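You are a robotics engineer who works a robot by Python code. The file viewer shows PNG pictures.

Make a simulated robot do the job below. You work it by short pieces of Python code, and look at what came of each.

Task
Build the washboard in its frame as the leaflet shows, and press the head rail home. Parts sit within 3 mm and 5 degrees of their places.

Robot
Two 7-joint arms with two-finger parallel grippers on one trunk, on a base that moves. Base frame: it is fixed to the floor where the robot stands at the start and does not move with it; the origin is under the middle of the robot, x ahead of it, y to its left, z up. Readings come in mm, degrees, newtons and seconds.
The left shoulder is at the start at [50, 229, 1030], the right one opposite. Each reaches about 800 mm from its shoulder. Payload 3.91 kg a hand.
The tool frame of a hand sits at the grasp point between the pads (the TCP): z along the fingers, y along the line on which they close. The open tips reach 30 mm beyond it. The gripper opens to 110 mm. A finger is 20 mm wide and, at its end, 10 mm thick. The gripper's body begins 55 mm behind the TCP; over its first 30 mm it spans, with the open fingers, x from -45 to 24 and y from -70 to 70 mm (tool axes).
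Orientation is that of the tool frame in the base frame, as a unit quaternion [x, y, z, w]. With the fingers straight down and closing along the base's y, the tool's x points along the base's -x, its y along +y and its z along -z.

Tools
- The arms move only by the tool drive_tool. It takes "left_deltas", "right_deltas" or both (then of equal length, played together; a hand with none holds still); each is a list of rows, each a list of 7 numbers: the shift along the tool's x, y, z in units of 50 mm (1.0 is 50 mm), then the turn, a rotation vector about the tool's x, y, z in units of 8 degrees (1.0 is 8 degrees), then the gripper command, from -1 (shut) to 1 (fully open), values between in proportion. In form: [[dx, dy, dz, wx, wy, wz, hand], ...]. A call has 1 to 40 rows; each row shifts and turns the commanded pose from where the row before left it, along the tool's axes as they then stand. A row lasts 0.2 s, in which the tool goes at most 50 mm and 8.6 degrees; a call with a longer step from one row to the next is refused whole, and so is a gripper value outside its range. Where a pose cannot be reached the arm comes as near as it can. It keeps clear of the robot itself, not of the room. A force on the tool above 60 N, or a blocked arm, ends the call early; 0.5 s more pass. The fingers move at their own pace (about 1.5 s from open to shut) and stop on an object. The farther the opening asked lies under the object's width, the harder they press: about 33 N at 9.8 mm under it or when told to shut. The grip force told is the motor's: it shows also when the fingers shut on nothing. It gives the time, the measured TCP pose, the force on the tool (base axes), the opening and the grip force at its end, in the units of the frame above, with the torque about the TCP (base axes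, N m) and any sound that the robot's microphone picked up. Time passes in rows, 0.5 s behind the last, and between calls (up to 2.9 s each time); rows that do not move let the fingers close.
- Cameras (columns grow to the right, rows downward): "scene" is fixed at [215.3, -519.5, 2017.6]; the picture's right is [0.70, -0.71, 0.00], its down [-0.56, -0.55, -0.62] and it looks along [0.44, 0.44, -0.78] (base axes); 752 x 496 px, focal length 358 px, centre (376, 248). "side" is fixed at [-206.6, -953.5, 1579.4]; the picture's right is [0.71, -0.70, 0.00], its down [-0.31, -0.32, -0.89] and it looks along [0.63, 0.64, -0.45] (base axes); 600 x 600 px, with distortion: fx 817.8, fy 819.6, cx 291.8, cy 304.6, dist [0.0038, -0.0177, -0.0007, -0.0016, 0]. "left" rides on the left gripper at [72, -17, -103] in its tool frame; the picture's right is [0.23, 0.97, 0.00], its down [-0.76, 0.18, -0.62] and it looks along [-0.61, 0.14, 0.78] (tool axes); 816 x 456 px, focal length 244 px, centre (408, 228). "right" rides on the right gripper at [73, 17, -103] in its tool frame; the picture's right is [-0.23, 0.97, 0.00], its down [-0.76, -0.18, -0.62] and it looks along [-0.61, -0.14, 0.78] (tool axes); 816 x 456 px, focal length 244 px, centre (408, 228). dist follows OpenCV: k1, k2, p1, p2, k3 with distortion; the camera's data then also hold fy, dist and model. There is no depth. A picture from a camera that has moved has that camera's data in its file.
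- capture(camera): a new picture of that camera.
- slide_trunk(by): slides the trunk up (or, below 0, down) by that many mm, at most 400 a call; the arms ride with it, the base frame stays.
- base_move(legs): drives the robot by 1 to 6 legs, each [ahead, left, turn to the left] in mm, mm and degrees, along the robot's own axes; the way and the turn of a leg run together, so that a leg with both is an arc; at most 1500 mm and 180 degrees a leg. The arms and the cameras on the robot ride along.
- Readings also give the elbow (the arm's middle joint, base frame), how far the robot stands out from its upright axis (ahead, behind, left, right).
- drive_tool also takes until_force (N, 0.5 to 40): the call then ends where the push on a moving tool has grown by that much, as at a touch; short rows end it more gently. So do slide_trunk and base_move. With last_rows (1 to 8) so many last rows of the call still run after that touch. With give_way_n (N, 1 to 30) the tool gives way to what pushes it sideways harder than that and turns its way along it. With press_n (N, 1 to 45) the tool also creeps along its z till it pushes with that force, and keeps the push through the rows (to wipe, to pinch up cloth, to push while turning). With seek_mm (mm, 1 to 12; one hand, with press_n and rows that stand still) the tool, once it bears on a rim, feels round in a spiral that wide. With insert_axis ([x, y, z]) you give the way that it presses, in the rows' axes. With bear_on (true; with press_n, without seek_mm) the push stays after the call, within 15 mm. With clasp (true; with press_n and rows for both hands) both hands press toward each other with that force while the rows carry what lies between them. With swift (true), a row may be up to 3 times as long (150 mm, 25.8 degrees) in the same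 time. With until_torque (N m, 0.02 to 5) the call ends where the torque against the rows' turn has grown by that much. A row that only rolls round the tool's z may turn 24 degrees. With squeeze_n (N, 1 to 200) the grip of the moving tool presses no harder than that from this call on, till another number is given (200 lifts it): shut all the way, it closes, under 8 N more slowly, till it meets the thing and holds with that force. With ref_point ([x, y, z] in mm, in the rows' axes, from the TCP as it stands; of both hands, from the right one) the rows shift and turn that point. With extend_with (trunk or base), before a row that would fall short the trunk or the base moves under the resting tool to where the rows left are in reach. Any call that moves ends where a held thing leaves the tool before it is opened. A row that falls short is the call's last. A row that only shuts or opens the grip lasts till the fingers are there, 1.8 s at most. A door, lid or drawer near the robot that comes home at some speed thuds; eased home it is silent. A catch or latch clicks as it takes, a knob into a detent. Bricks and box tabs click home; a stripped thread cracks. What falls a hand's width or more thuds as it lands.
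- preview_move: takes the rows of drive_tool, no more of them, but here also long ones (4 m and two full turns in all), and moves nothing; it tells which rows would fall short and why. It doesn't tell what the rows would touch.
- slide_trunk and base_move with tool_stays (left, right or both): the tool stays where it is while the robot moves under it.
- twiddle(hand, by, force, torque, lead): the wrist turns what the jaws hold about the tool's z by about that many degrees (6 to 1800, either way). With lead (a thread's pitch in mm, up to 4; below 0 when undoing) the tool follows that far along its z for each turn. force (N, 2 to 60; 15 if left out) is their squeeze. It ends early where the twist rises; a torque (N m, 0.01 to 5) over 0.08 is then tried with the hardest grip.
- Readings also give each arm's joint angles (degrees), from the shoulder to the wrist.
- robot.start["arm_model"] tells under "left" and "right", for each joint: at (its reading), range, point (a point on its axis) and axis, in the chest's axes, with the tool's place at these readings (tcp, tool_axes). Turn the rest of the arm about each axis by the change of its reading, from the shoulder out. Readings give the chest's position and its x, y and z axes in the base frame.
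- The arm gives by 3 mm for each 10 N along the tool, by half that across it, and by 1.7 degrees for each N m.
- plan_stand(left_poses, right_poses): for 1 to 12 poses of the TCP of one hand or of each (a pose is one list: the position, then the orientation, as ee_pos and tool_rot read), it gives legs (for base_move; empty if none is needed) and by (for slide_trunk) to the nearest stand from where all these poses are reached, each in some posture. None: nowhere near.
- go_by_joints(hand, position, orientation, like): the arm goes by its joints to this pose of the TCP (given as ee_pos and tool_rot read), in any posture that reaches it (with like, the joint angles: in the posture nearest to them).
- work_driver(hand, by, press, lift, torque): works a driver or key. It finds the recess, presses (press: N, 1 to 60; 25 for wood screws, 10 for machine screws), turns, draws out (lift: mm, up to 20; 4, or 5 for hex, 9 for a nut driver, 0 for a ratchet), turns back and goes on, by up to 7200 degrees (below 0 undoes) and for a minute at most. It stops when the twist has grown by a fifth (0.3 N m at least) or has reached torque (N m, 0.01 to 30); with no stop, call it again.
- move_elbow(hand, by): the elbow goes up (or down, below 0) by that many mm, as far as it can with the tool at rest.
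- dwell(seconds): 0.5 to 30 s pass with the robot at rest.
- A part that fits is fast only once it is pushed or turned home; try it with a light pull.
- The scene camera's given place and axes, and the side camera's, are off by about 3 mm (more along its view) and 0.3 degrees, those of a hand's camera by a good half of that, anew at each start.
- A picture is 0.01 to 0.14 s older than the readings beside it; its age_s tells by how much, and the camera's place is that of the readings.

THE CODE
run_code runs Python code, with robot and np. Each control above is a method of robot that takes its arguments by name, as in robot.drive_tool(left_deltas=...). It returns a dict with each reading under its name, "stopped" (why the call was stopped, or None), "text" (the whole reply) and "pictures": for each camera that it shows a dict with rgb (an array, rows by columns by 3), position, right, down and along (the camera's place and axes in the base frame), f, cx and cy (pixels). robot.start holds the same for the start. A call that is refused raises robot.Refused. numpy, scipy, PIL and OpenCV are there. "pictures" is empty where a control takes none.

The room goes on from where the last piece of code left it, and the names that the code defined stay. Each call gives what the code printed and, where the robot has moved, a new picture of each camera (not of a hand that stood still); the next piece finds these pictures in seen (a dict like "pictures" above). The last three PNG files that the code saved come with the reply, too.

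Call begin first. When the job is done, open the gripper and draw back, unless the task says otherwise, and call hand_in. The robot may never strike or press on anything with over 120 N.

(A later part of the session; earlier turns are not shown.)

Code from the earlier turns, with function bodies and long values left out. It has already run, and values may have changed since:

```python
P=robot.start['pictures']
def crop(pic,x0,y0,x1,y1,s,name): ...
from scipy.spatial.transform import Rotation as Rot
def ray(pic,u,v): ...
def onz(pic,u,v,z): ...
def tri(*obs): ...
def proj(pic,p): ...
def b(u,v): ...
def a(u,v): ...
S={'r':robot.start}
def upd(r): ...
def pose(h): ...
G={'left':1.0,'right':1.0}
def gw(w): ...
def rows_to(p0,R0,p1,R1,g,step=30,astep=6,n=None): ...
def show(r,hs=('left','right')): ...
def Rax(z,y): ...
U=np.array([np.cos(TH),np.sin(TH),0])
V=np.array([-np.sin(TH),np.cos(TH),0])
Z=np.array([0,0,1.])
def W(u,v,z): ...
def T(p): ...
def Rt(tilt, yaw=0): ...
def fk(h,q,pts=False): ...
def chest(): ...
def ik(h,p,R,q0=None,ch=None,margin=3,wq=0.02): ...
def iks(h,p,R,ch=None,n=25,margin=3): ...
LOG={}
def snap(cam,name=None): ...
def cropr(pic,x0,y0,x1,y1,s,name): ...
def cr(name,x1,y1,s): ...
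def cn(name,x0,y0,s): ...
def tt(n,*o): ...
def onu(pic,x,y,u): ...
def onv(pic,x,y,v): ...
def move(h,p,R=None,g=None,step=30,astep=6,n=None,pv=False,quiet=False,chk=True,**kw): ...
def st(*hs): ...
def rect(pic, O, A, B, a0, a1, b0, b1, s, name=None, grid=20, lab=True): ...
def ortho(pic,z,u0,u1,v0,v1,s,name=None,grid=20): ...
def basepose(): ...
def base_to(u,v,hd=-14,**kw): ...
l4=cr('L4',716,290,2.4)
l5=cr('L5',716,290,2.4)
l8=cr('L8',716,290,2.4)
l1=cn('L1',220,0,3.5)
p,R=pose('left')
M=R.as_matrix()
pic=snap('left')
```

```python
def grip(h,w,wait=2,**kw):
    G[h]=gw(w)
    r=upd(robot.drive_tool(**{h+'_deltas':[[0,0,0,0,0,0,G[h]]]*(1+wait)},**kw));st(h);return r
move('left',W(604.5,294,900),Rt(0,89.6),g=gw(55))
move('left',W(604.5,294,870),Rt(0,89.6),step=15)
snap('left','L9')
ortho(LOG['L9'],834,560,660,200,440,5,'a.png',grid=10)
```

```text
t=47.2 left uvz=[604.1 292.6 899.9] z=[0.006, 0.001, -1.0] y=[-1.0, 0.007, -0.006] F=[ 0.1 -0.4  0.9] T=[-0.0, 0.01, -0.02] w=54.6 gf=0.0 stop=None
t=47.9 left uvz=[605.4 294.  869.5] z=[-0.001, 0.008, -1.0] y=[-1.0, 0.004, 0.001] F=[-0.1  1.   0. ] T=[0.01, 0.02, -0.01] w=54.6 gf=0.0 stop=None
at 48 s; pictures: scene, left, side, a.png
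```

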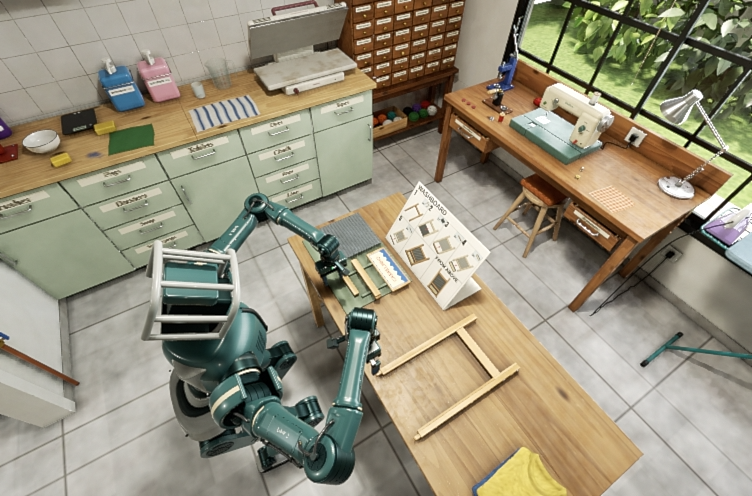

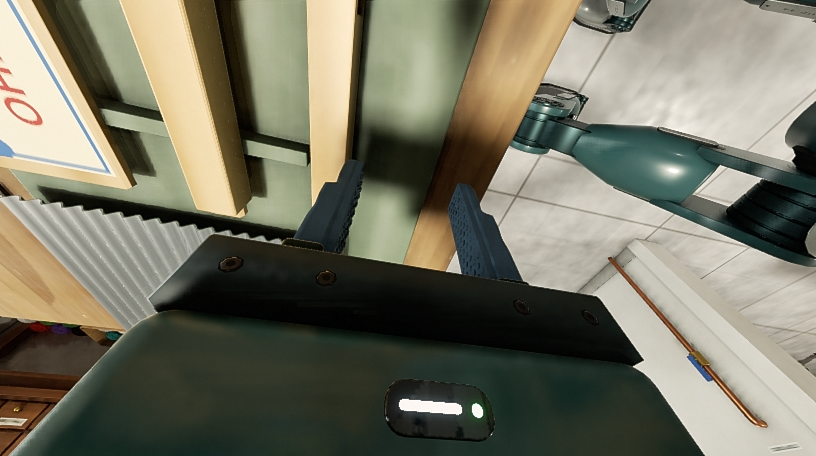

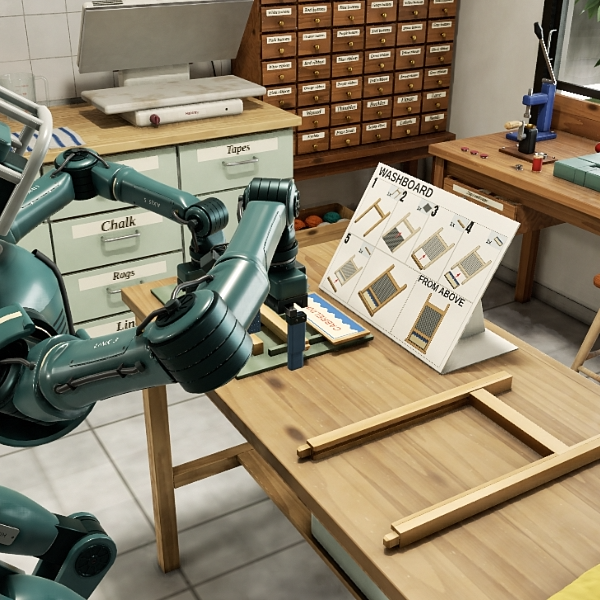

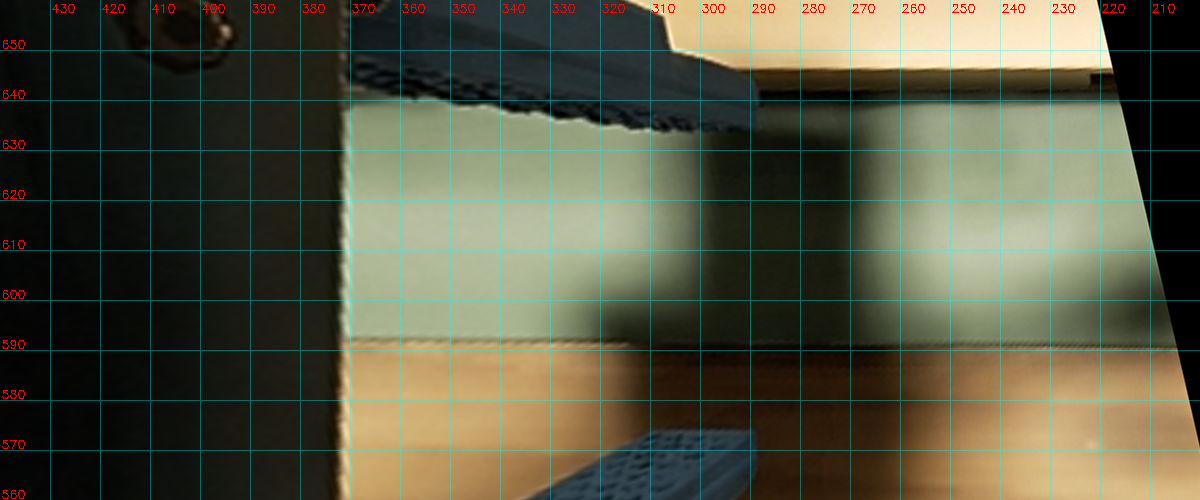

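```python
LOG['S_a']=seen['side'];LOG['C_a']=seen['scene']
move('left',W(604.5,294,960),Rt(0,89.6),g=1)
snap('left','L10')
move('left',W(600,330,1030),Rt(0,10))
snap('left','L11')
ortho(LOG['L11'],834,520,900,100,630,2.6,'a.png')
crop(snap('scene'),290,200,420,330,8,'b.png')
crop(P['scene'],290,200,420,330,8,'c.png')
```

```text
t=49.4 left uvz=[603.5 297.4 959.5] z=[-0.004, -0.002, -1.0] y=[-1.0, 0.014, 0.004] F=[-0.6 -0.2 -0.1] T=[0.0, 0.0, -0.02] w=110.1 gf=0.2 stop=None
t=52.7 left uvz=[ 601.1  329.4 1029.2] z=[-0.0, -0.008, -1.0] y=[-0.179, 0.984, -0.008] F=[ 0.3 -0.2 -0.2] T=[0.01, 0.0, -0.01] w=110.1 gf=0.1 stop=None
at 53 s; pictures: scene, left, side, a.png, b.png, c.png
```

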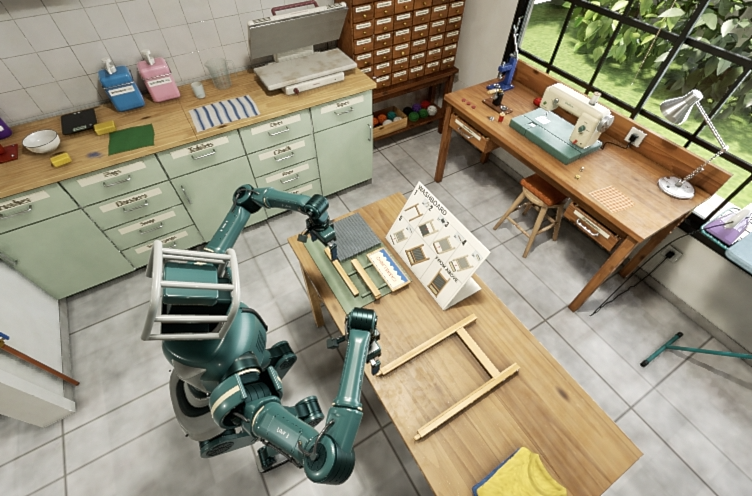

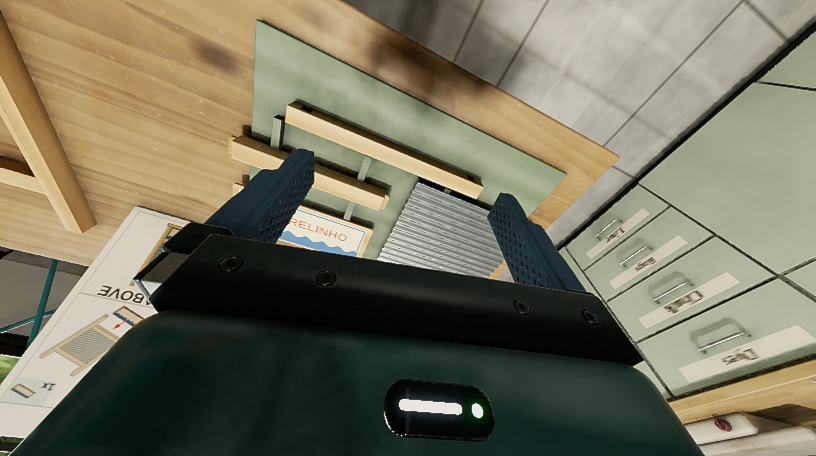

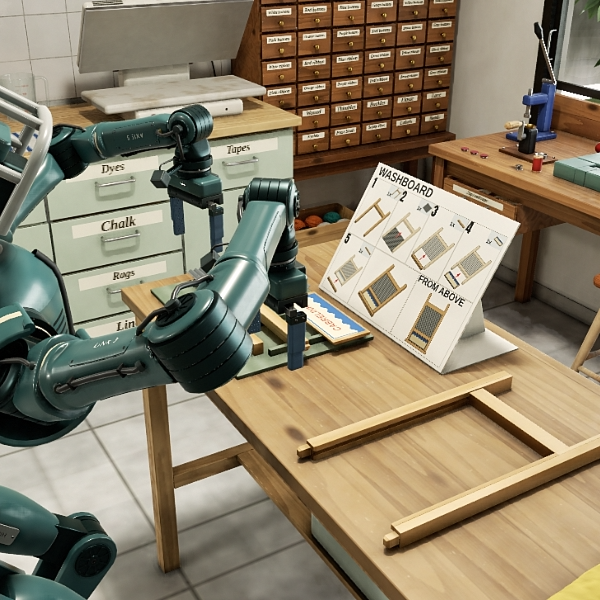

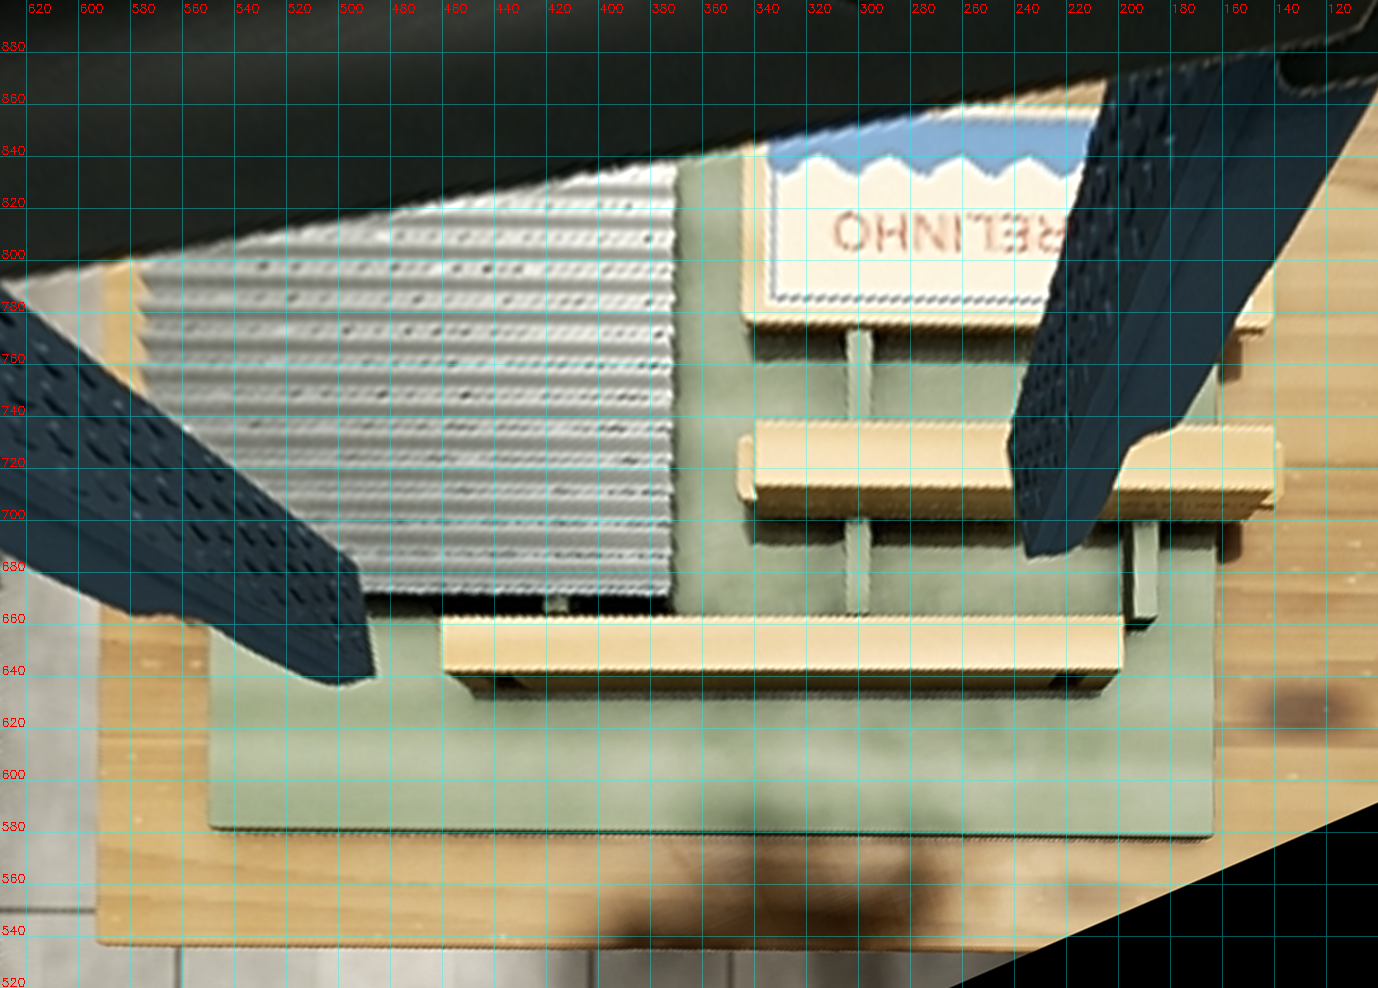

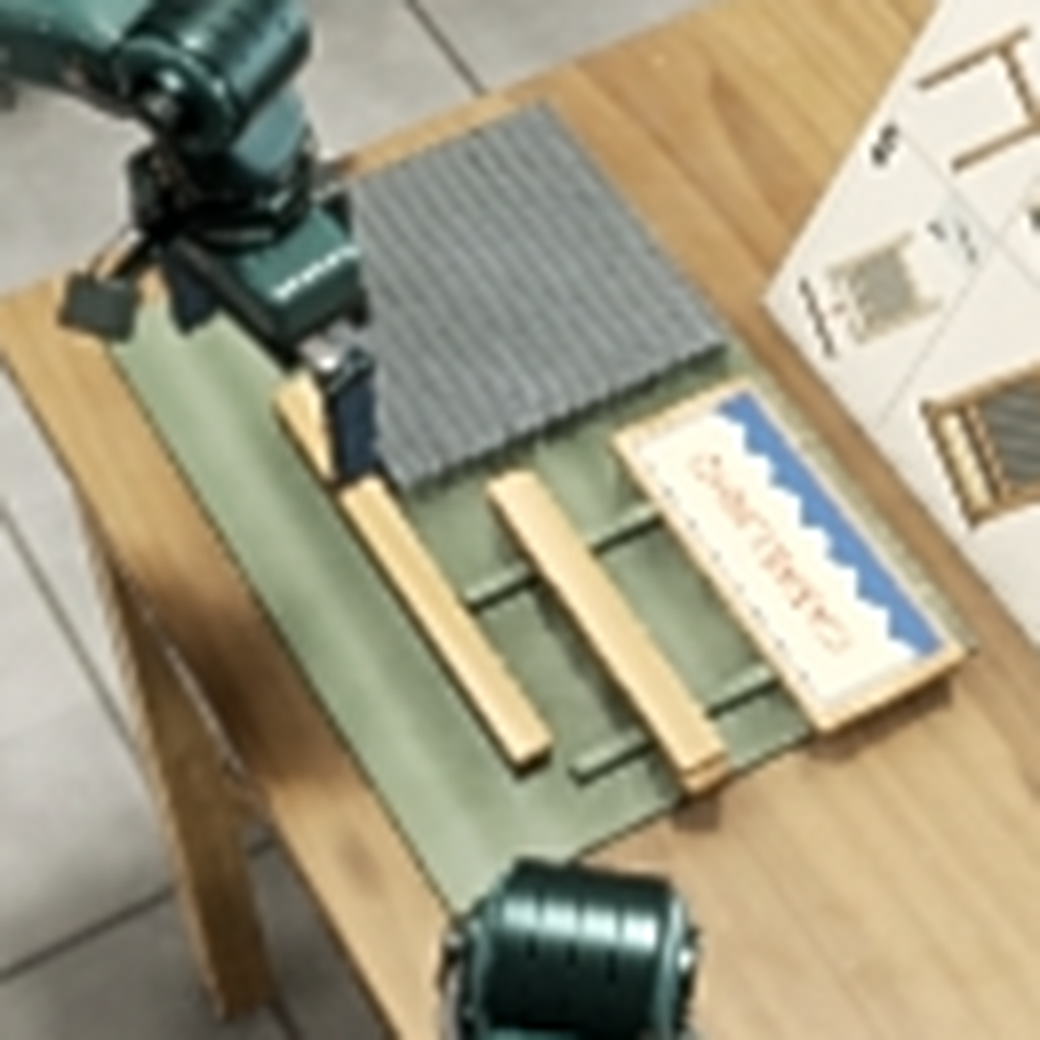

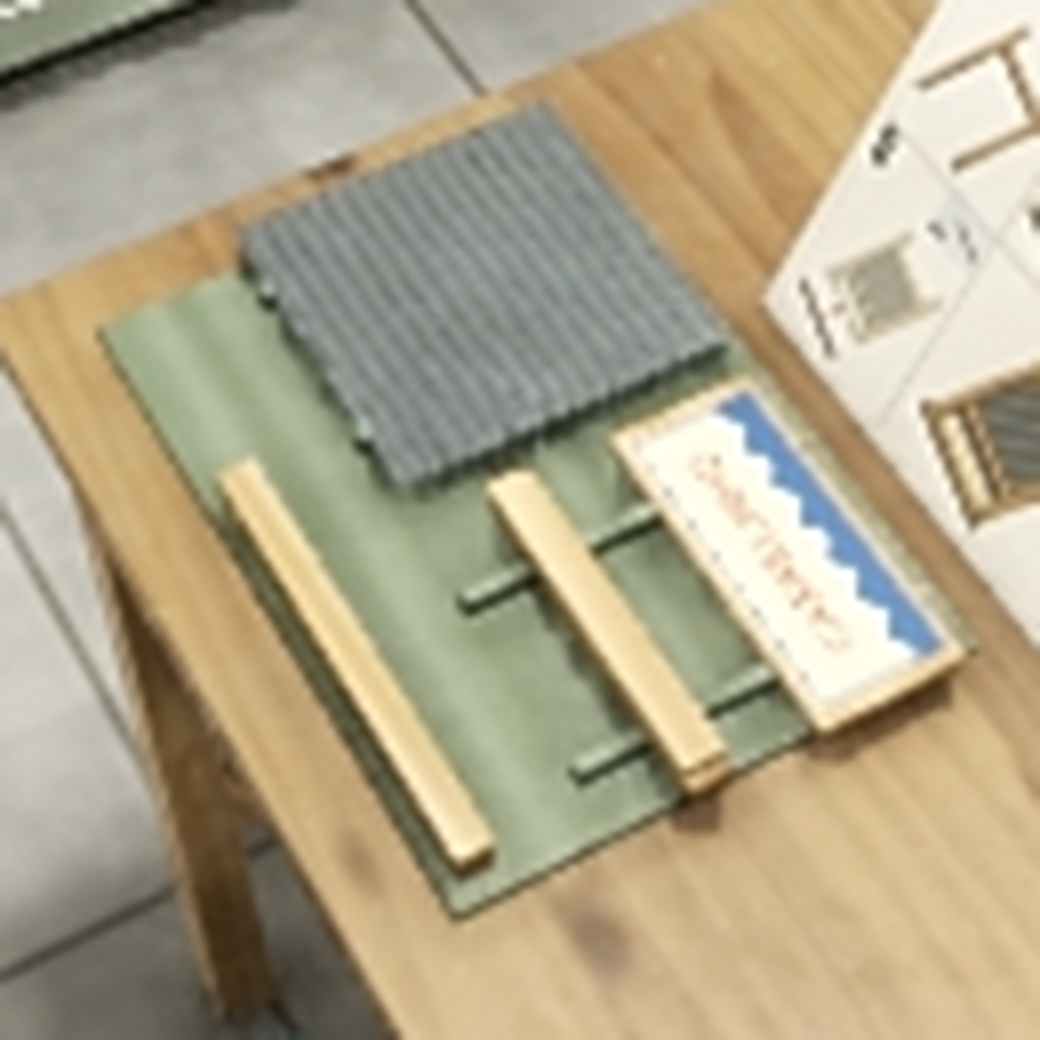

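```python
move('left',W(653,329.5,930),Rt(0,89.7),g=gw(48))
move('left',W(653,329.5,875),Rt(0,89.7),step=15)
snap('left','L12')
ortho(LOG['L12'],834,600,720,230,440,5,'a.png',grid=10)
```

```text
t=56.1 left uvz=[651.9 328.7 930.2] z=[0.003, -0.002, -1.0] y=[-1.0, 0.009, -0.003] F=[ 0.1  0.7 -0.5] T=[0.01, 0.01, 0.03] w=47.7 gf=0.0 stop=None
t=57.6 left uvz=[653.7 330.5 875.3] z=[-0.008, 0.003, -1.0] y=[-1.0, -0.001, 0.008] F=[-0.6 -0.8 -0.8] T=[0.02, 0.04, 0.0] w=47.7 gf=0.1 stop=None
at 58 s; pictures: scene, left, side, a.png
```

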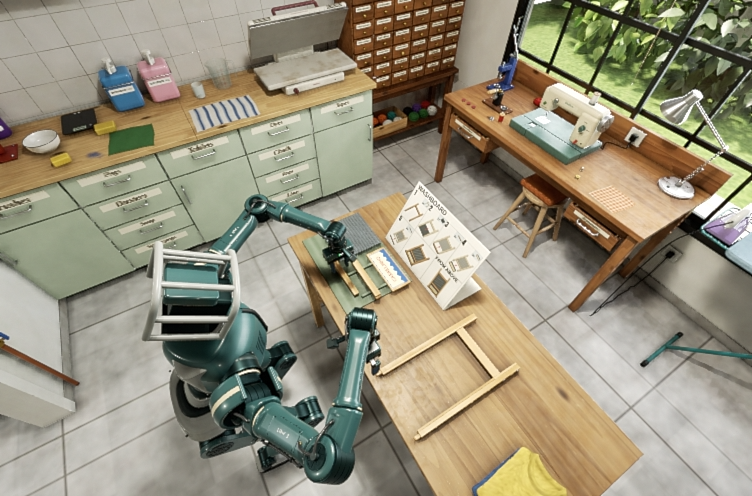

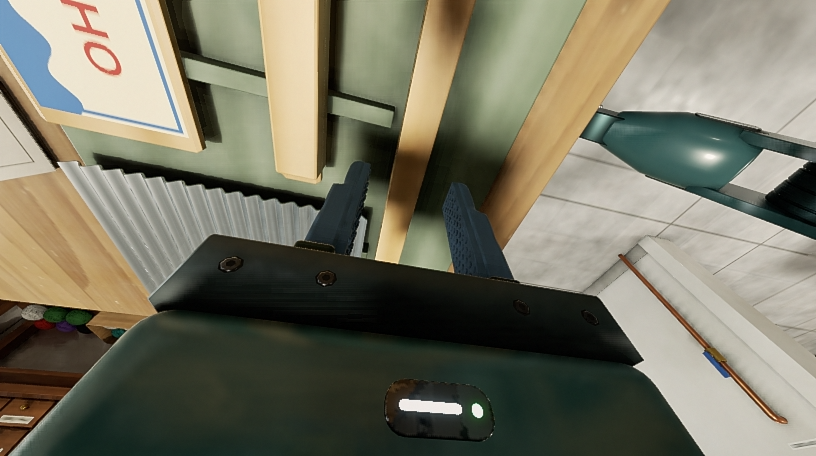

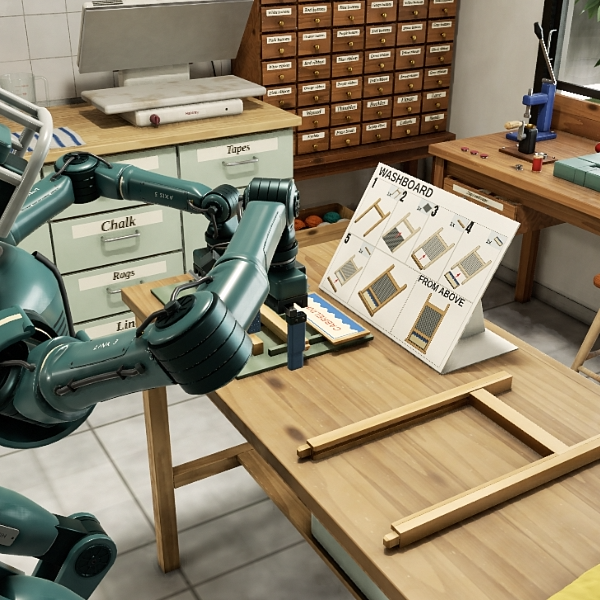

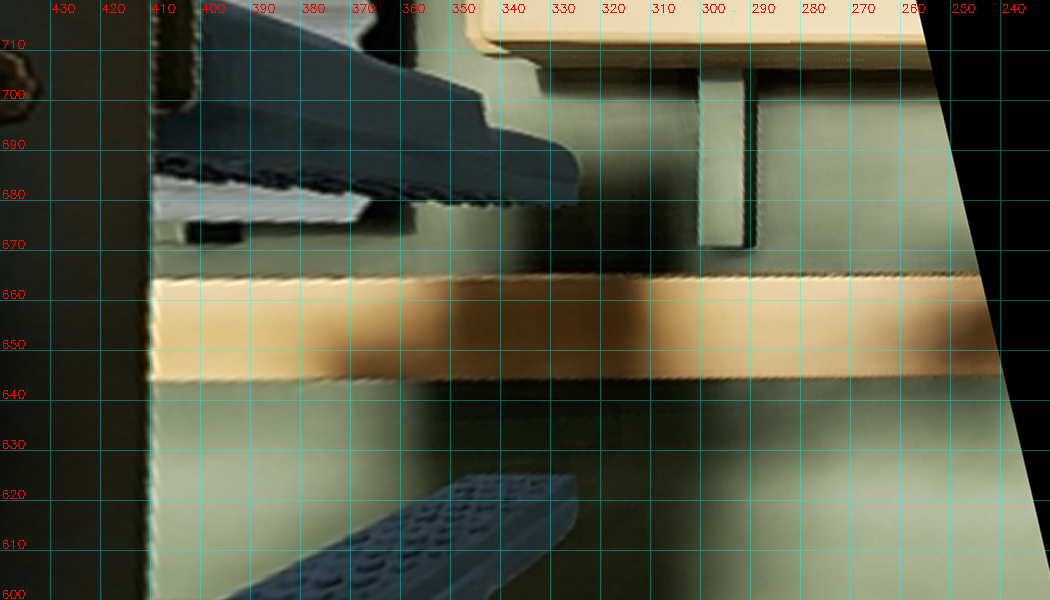

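```python
move('left',W(654,329.5,843),Rt(0,89.9),step=8,until_force=6)
grip('left',0)
r=upd(robot.dwell(seconds=0.6));st('left')
move('left',W(654,329.5,868),Rt(0,89.9),step=8)
r=upd(robot.dwell(seconds=1));st('left')
snap('left','L13')
```

```text
t=59.3 left uvz=[655.1 328.9 843.2] z=[0.006, -0.002, -1.0] y=[-1.0, 0.004, -0.006] F=[-0.3  0.7  1. ] T=[0.0, -0.02, 0.01] w=47.7 gf=0.0 stop=None
t=60.7 left uvz=[655.1 328.9 843.1] z=[0.003, -0.002, -1.0] y=[-1.0, 0.004, -0.003] F=[-0.3 -0.2 -0.3] T=[-0.02, -0.0, 0.01] w=19.3 gf=33.2 stop=None
t=61.3 left uvz=[655.1 328.9 843.1] z=[0.003, -0.002, -1.0] y=[-1.0, 0.004, -0.003] F=[-0.2  0.7  0.2] T=[0.01, -0.01, 0.03] w=19.3 gf=33.0 stop=None
t=62.5 left uvz=[653.7 329.9 868.4] z=[0.003, -0.002, -1.0] y=[-1.0, 0.004, -0.003] F=[0.1 0.2 0.1] T=[-0.01, -0.01, -0.02] w=19.3 gf=33.4 stop=None
t=63.5 left uvz=[653.6 329.7 868.3] z=[0.006, 0.001, -1.0] y=[-1.0, 0.005, -0.006] F=[-0.3  1.1 -0.1] T=[-0.0, -0.02, 0.01] w=19.3 gf=32.9 stop=None
at 64 s; pictures: scene, left, side
```

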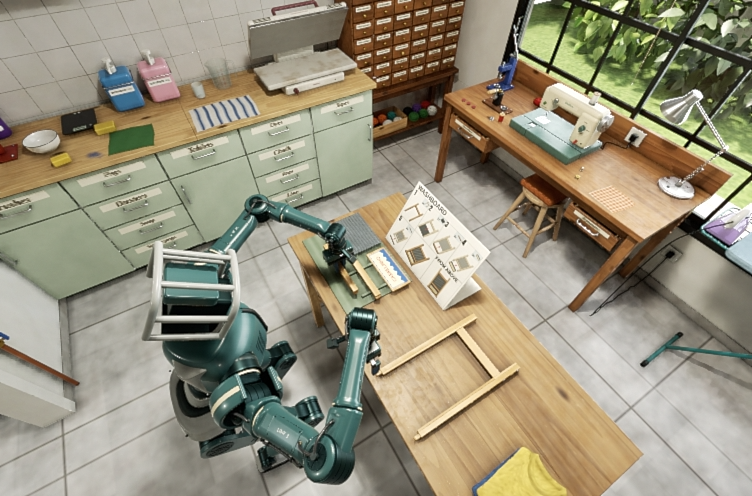

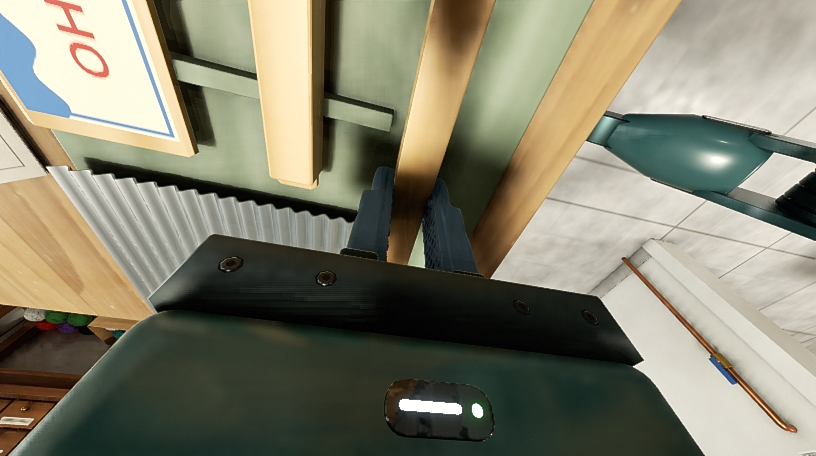

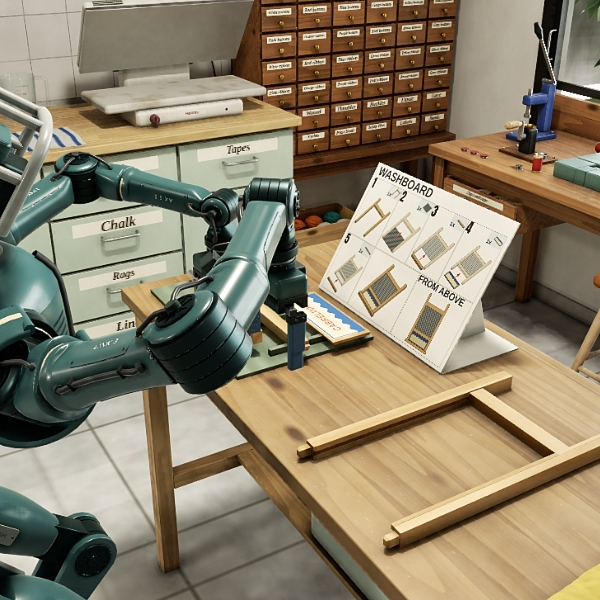

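```python
def rel(h,du=0,dv=0,dz=0,rot=None,g=None,step=10,astep=4,n=None,quiet=False,**kw):
    p0,R0=pose(h)
    R=R0 if rot is None else Rot.from_rotvec(np.radians(W(*rot)))*R0
    return move(h,p0+W(du,dv,dz),R,g=g,step=step,astep=astep,n=n,quiet=quiet,**kw)
move('left',W(612,222,866),Rt(0,89.7),step=20)
move('left',W(612,222,849),Rt(0,89.7),step=6)
rel('left',dz=-9,step=1.5,until_force=3)
grip('left',48)
rel('left',dz=70,step=15)
snap('left','L14')
ortho(LOG['L14'],834,560,760,120,400,4,'a.png',grid=10)
```

```text
t=65.2 left uvz=[611.9 221.4 865.9] z=[-0.002, 0.007, -1.0] y=[-1.0, 0.004, 0.002] F=[-0.1  0.3 -1.1] T=[-0.01, -0.0, -0.02] w=19.3 gf=32.7 stop=None
t=66.1 left uvz=[612.3 222.1 849.6] z=[0.001, -0.008, -1.0] y=[-1.0, 0.002, -0.001] F=[-0.1  0.5 -1.5] T=[-0.01, 0.02, 0.03] w=19.3 gf=33.5 stop=None
t=67.8 left uvz=[611.6 221.8 842.5] z=[0.002, -0.001, -1.0] y=[-1.0, 0.001, -0.002] F=[ 0.6 -0.2  0.1] T=[0.18, -0.02, 0.03] w=19.3 gf=32.9 stop=stopped in row 6 (left hand): the force on the tool changed by as much as was asked; the commanded pose now lies on the row's line, as far along as the tool got
t=69.0 left uvz=[611.5 221.7 842.5] z=[0.0, -0.003, -1.0] y=[-1.0, 0.001, -0.0] F=[-1.  -0.   0.3] T=[-0.0, 0.01, -0.01] w=48.4 gf=0.0 stop=None
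t=70.4 left uvz=[610.  222.3 914.7] z=[0.0, -0.003, -1.0] y=[-1.0, 0.001, -0.0] F=[0.7 0.8 0.1] T=[-0.04, 0.0, 0.02] w=48.4 gf=0.0 stop=None
at 70 s; pictures: scene, left, side, a.png
```

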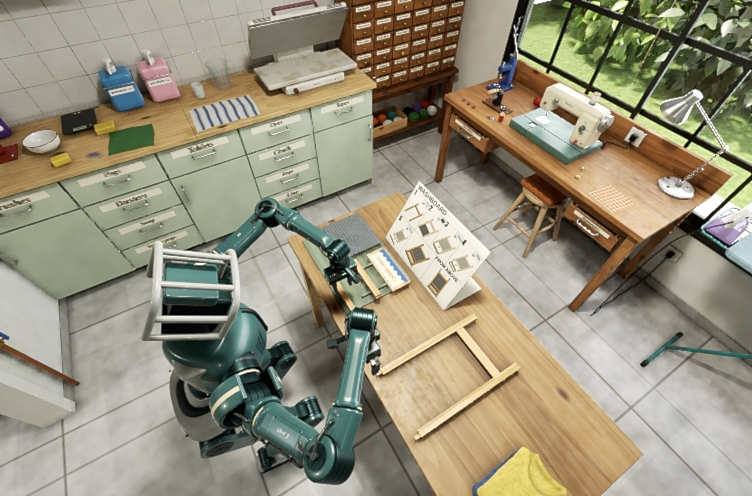

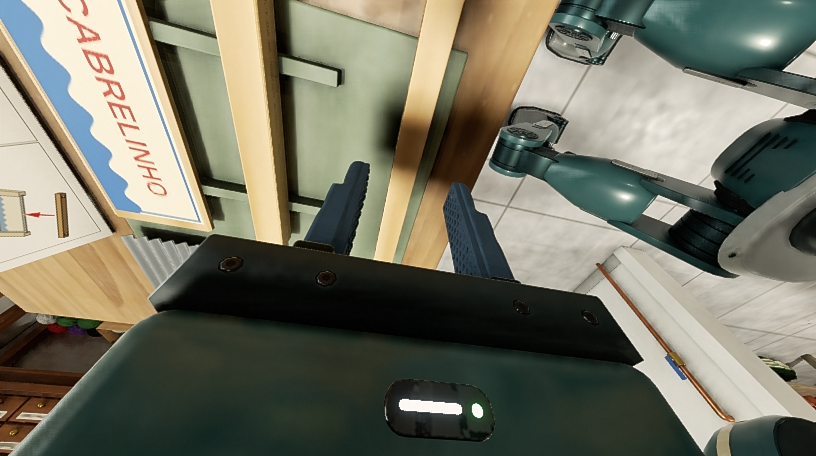

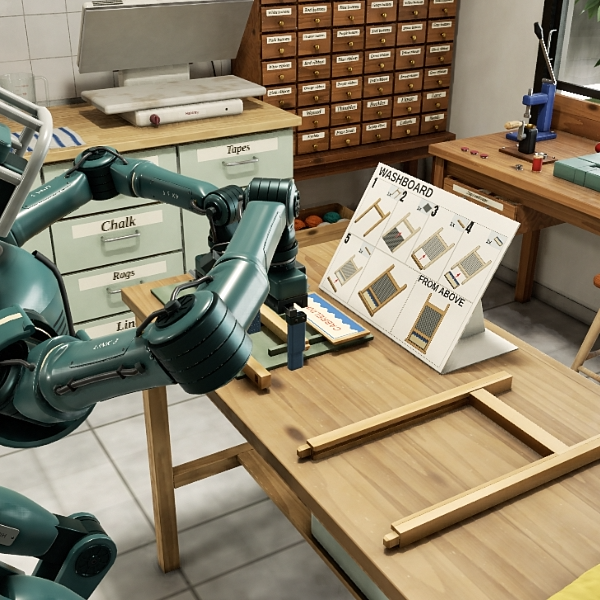

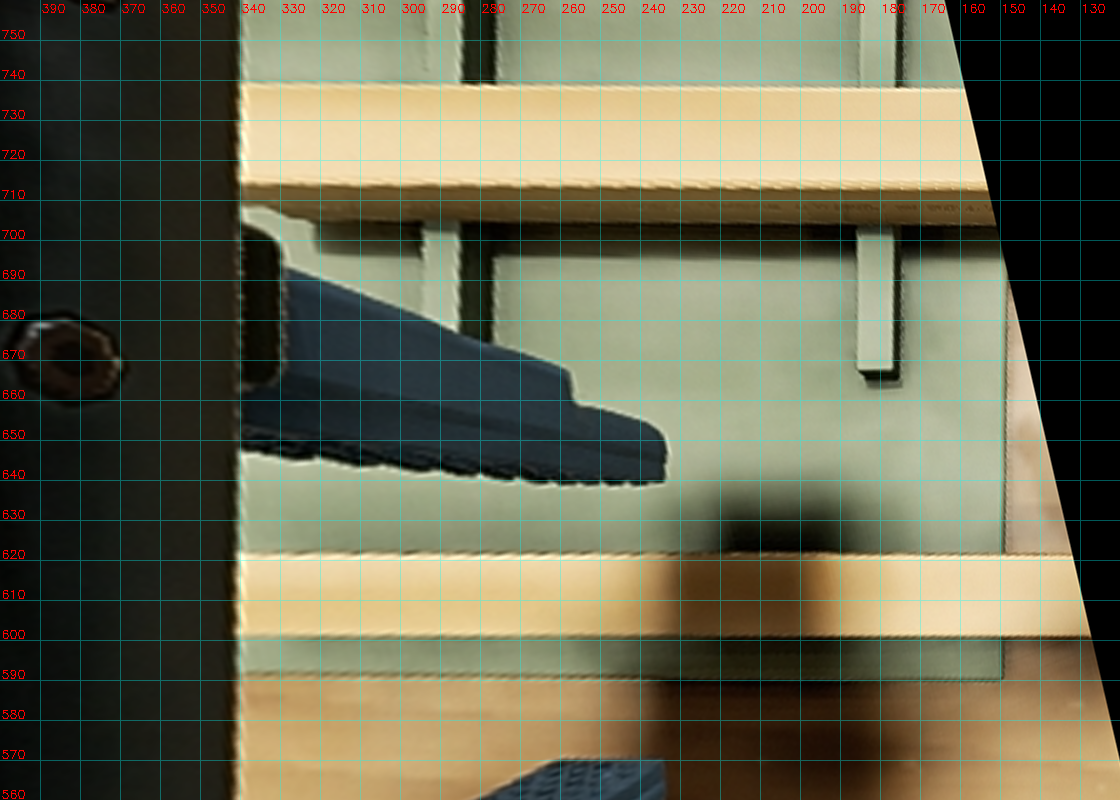

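```python
move('left',W(610,380,980),Rt(10,20),g=gw(70))
base_to(235,260)
move('left',W(800,477,930),Rt(15,0))
snap('left','L15')
ortho(LOG['L15'],826,720,940,340,620,4,'a.png',grid=10)
print(S['r']['left_joint angles'])
move('left',W(895,477,880),Rt(15,0),pv=True)
```

```text
t=73.3 left uvz=[611.  379.1 978. ] z=[0.162, 0.055, -0.985] y=[-0.334, 0.943, -0.002] F=[-0.9 -0.2  0.1] T=[0.02, -0.0, 0.0] w=70.2 gf=0.1 stop=None
base (array([236.7, 262.8]), -13.6) None [503.0, 295.0, 499.0, 547.0]
t=76.2 left uvz=[800.2 476.9 929.1] z=[0.26, -0.0, -0.966] y=[0.0, 1.0, -0.0] F=[ 0.6  0.  -0.1] T=[-0.01, 0.01, -0.02] w=70.2 gf=0.1 stop=None
[102.6, 40.2, -93.4, 86.0, -91.5, 84.8, -134.6]
every row is in reach
at 76 s; pictures: scene, right, left, side, a.png
```

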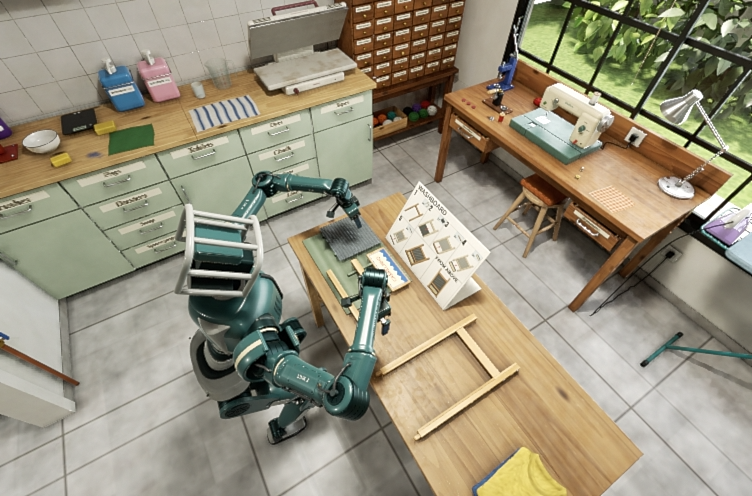

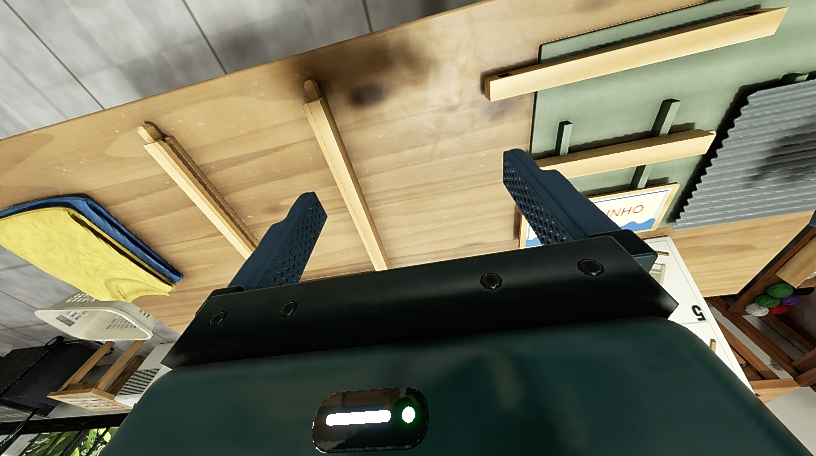

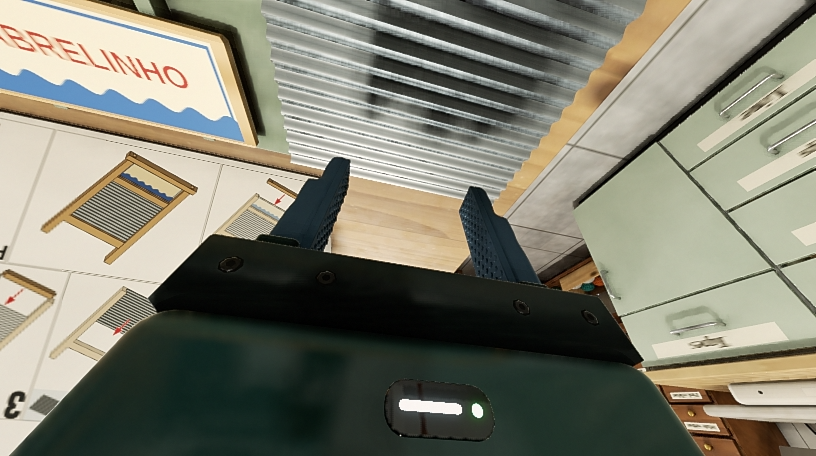

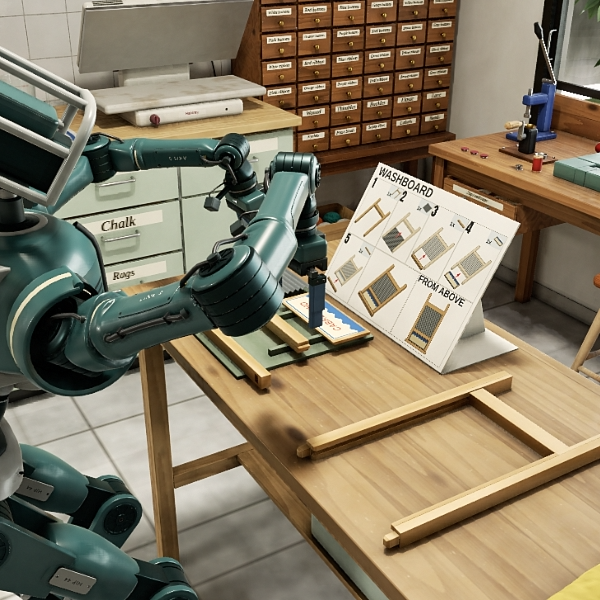

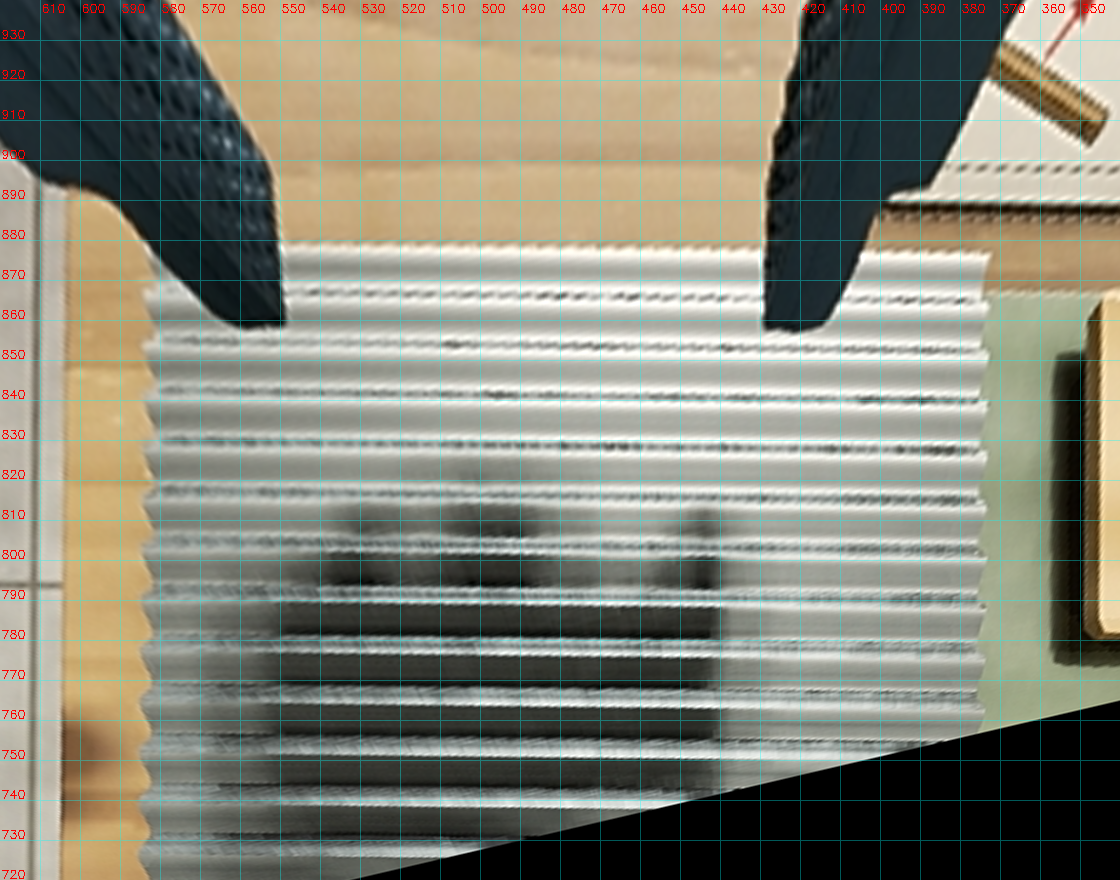

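```python
move('left',W(894,478,885),Rt(15,-0.4),step=20)
r=move('left',W(894,478,847),Rt(15,-0.4),step=5,until_force=3)
if not r['stopped']:
    r=move('left',W(840,478.3,847),Rt(15,-0.4),step=4,until_force=8)
snap('left','L16')
ortho(LOG['L16'],826,580,900,340,620,3,'a.png',grid=10)
```

```text
t=77.7 left uvz=[893.4 478.1 885.8] z=[0.258, -0.003, -0.966] y=[0.009, 1.0, -0.001] F=[ 0.2 -0.4 -0.1] T=[-0.02, 0.0, 0.01] w=70.2 gf=0.0 stop=None
t=79.7 left uvz=[894.8 480.  847.8] z=[0.26, -0.003, -0.966] y=[0.007, 1.0, -0.001] F=[-0.7  0.6 -0.3] T=[-0.02, 0.05, 0.01] w=70.2 gf=0.1 stop=None
t=82.9 left uvz=[838.5 476.9 847.2] z=[0.26, -0.001, -0.966] y=[0.008, 1.0, 0.001] F=[ 0.9  0.1 -0.2] T=[0.06, -0.0, -0.08] w=70.2 gf=0.1 stop=None
at 83 s; pictures: scene, left, side, a.png
```

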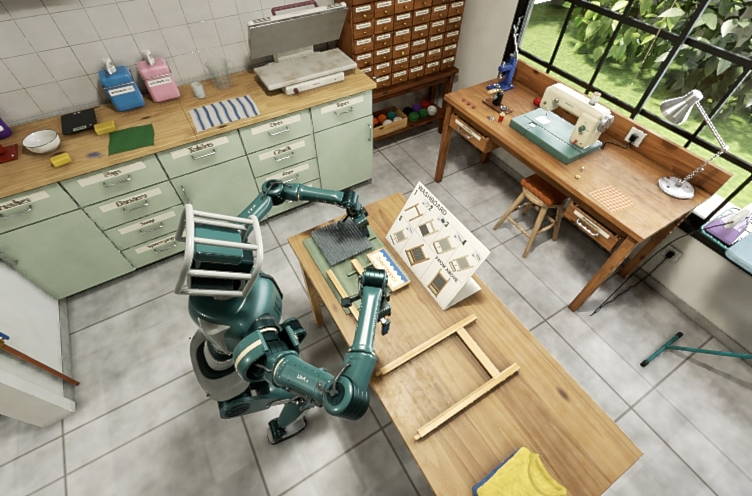

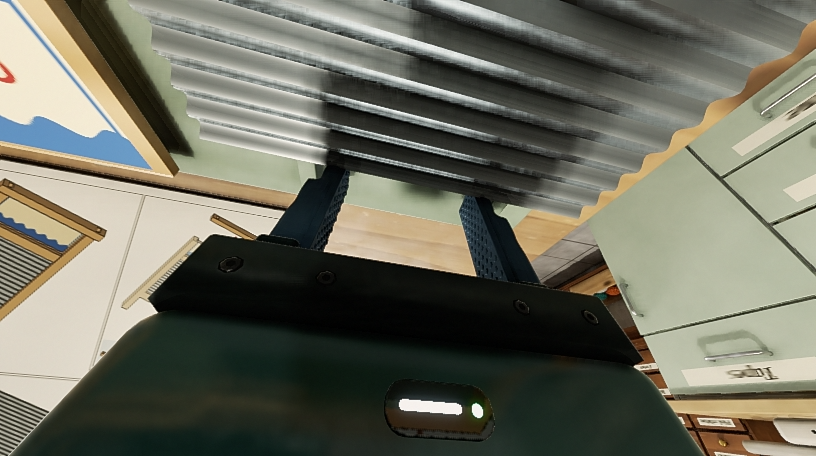

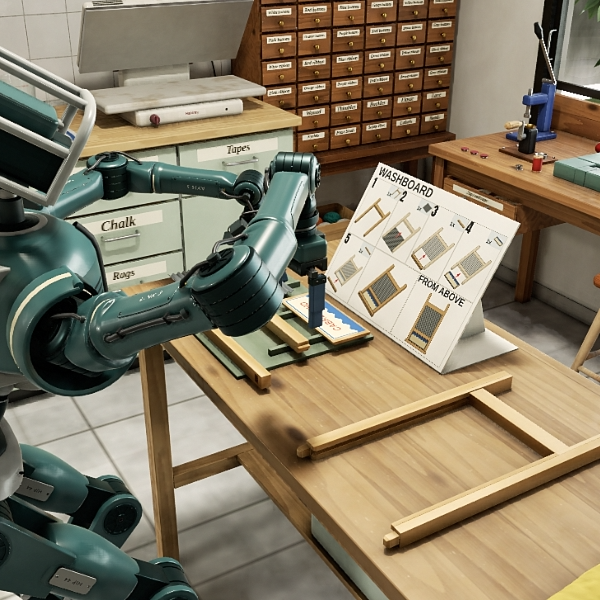

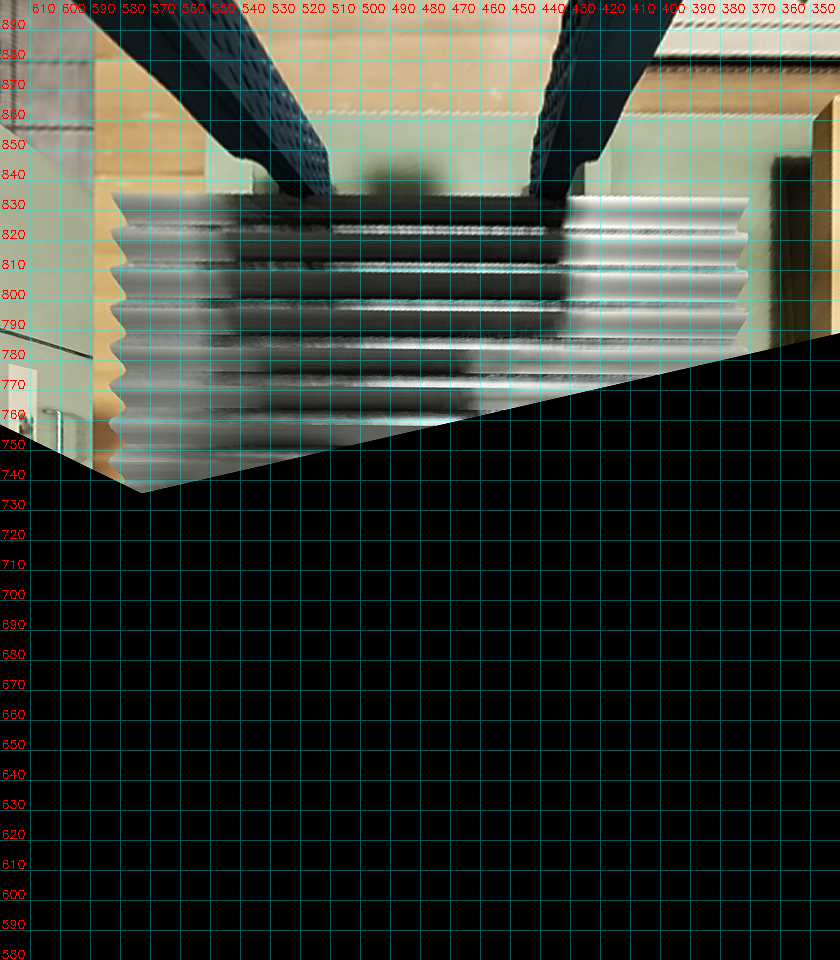

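```python
rel('left',du=-48,step=4,until_force=8)
rel('left',du=5,step=5)
rel('left',dz=60,step=15)
move('left',W(630,478,960),Rt(10,0))
snap('left','L17')
ortho(LOG['L17'],828,520,820,320,620,4,'a.png',grid=10)
```

```text
t=85.8 left uvz=[791.  477.9 848.4] z=[0.258, -0.003, -0.966] y=[0.007, 1.0, -0.001] F=[1.4 0.  0.7] T=[-0.04, 0.03, 0.02] w=70.2 gf=0.1 stop=None
t=86.7 left uvz=[794.5 478.2 847.7] z=[0.258, -0.003, -0.966] y=[0.009, 1.0, -0.001] F=[ 1.  -0.5 -1.3] T=[0.02, -0.0, -0.02] w=70.2 gf=0.1 stop=None
t=88.0 left uvz=[797.  479.4 907.7] z=[0.26, -0.003, -0.966] y=[0.008, 1.0, -0.001] F=[ 0.1 -0.8 -0.2] T=[-0.02, -0.01, 0.02] w=70.2 gf=0.1 stop=None
t=89.7 left uvz=[628.  476.  960.7] z=[0.18, 0.004, -0.984] y=[-0.001, 1.0, 0.004] F=[-0.5 -0.  -0.2] T=[0.02, 0.0, -0.05] w=70.2 gf=0.1 stop=None
at 90 s; pictures: scene, left, side, a.png
```

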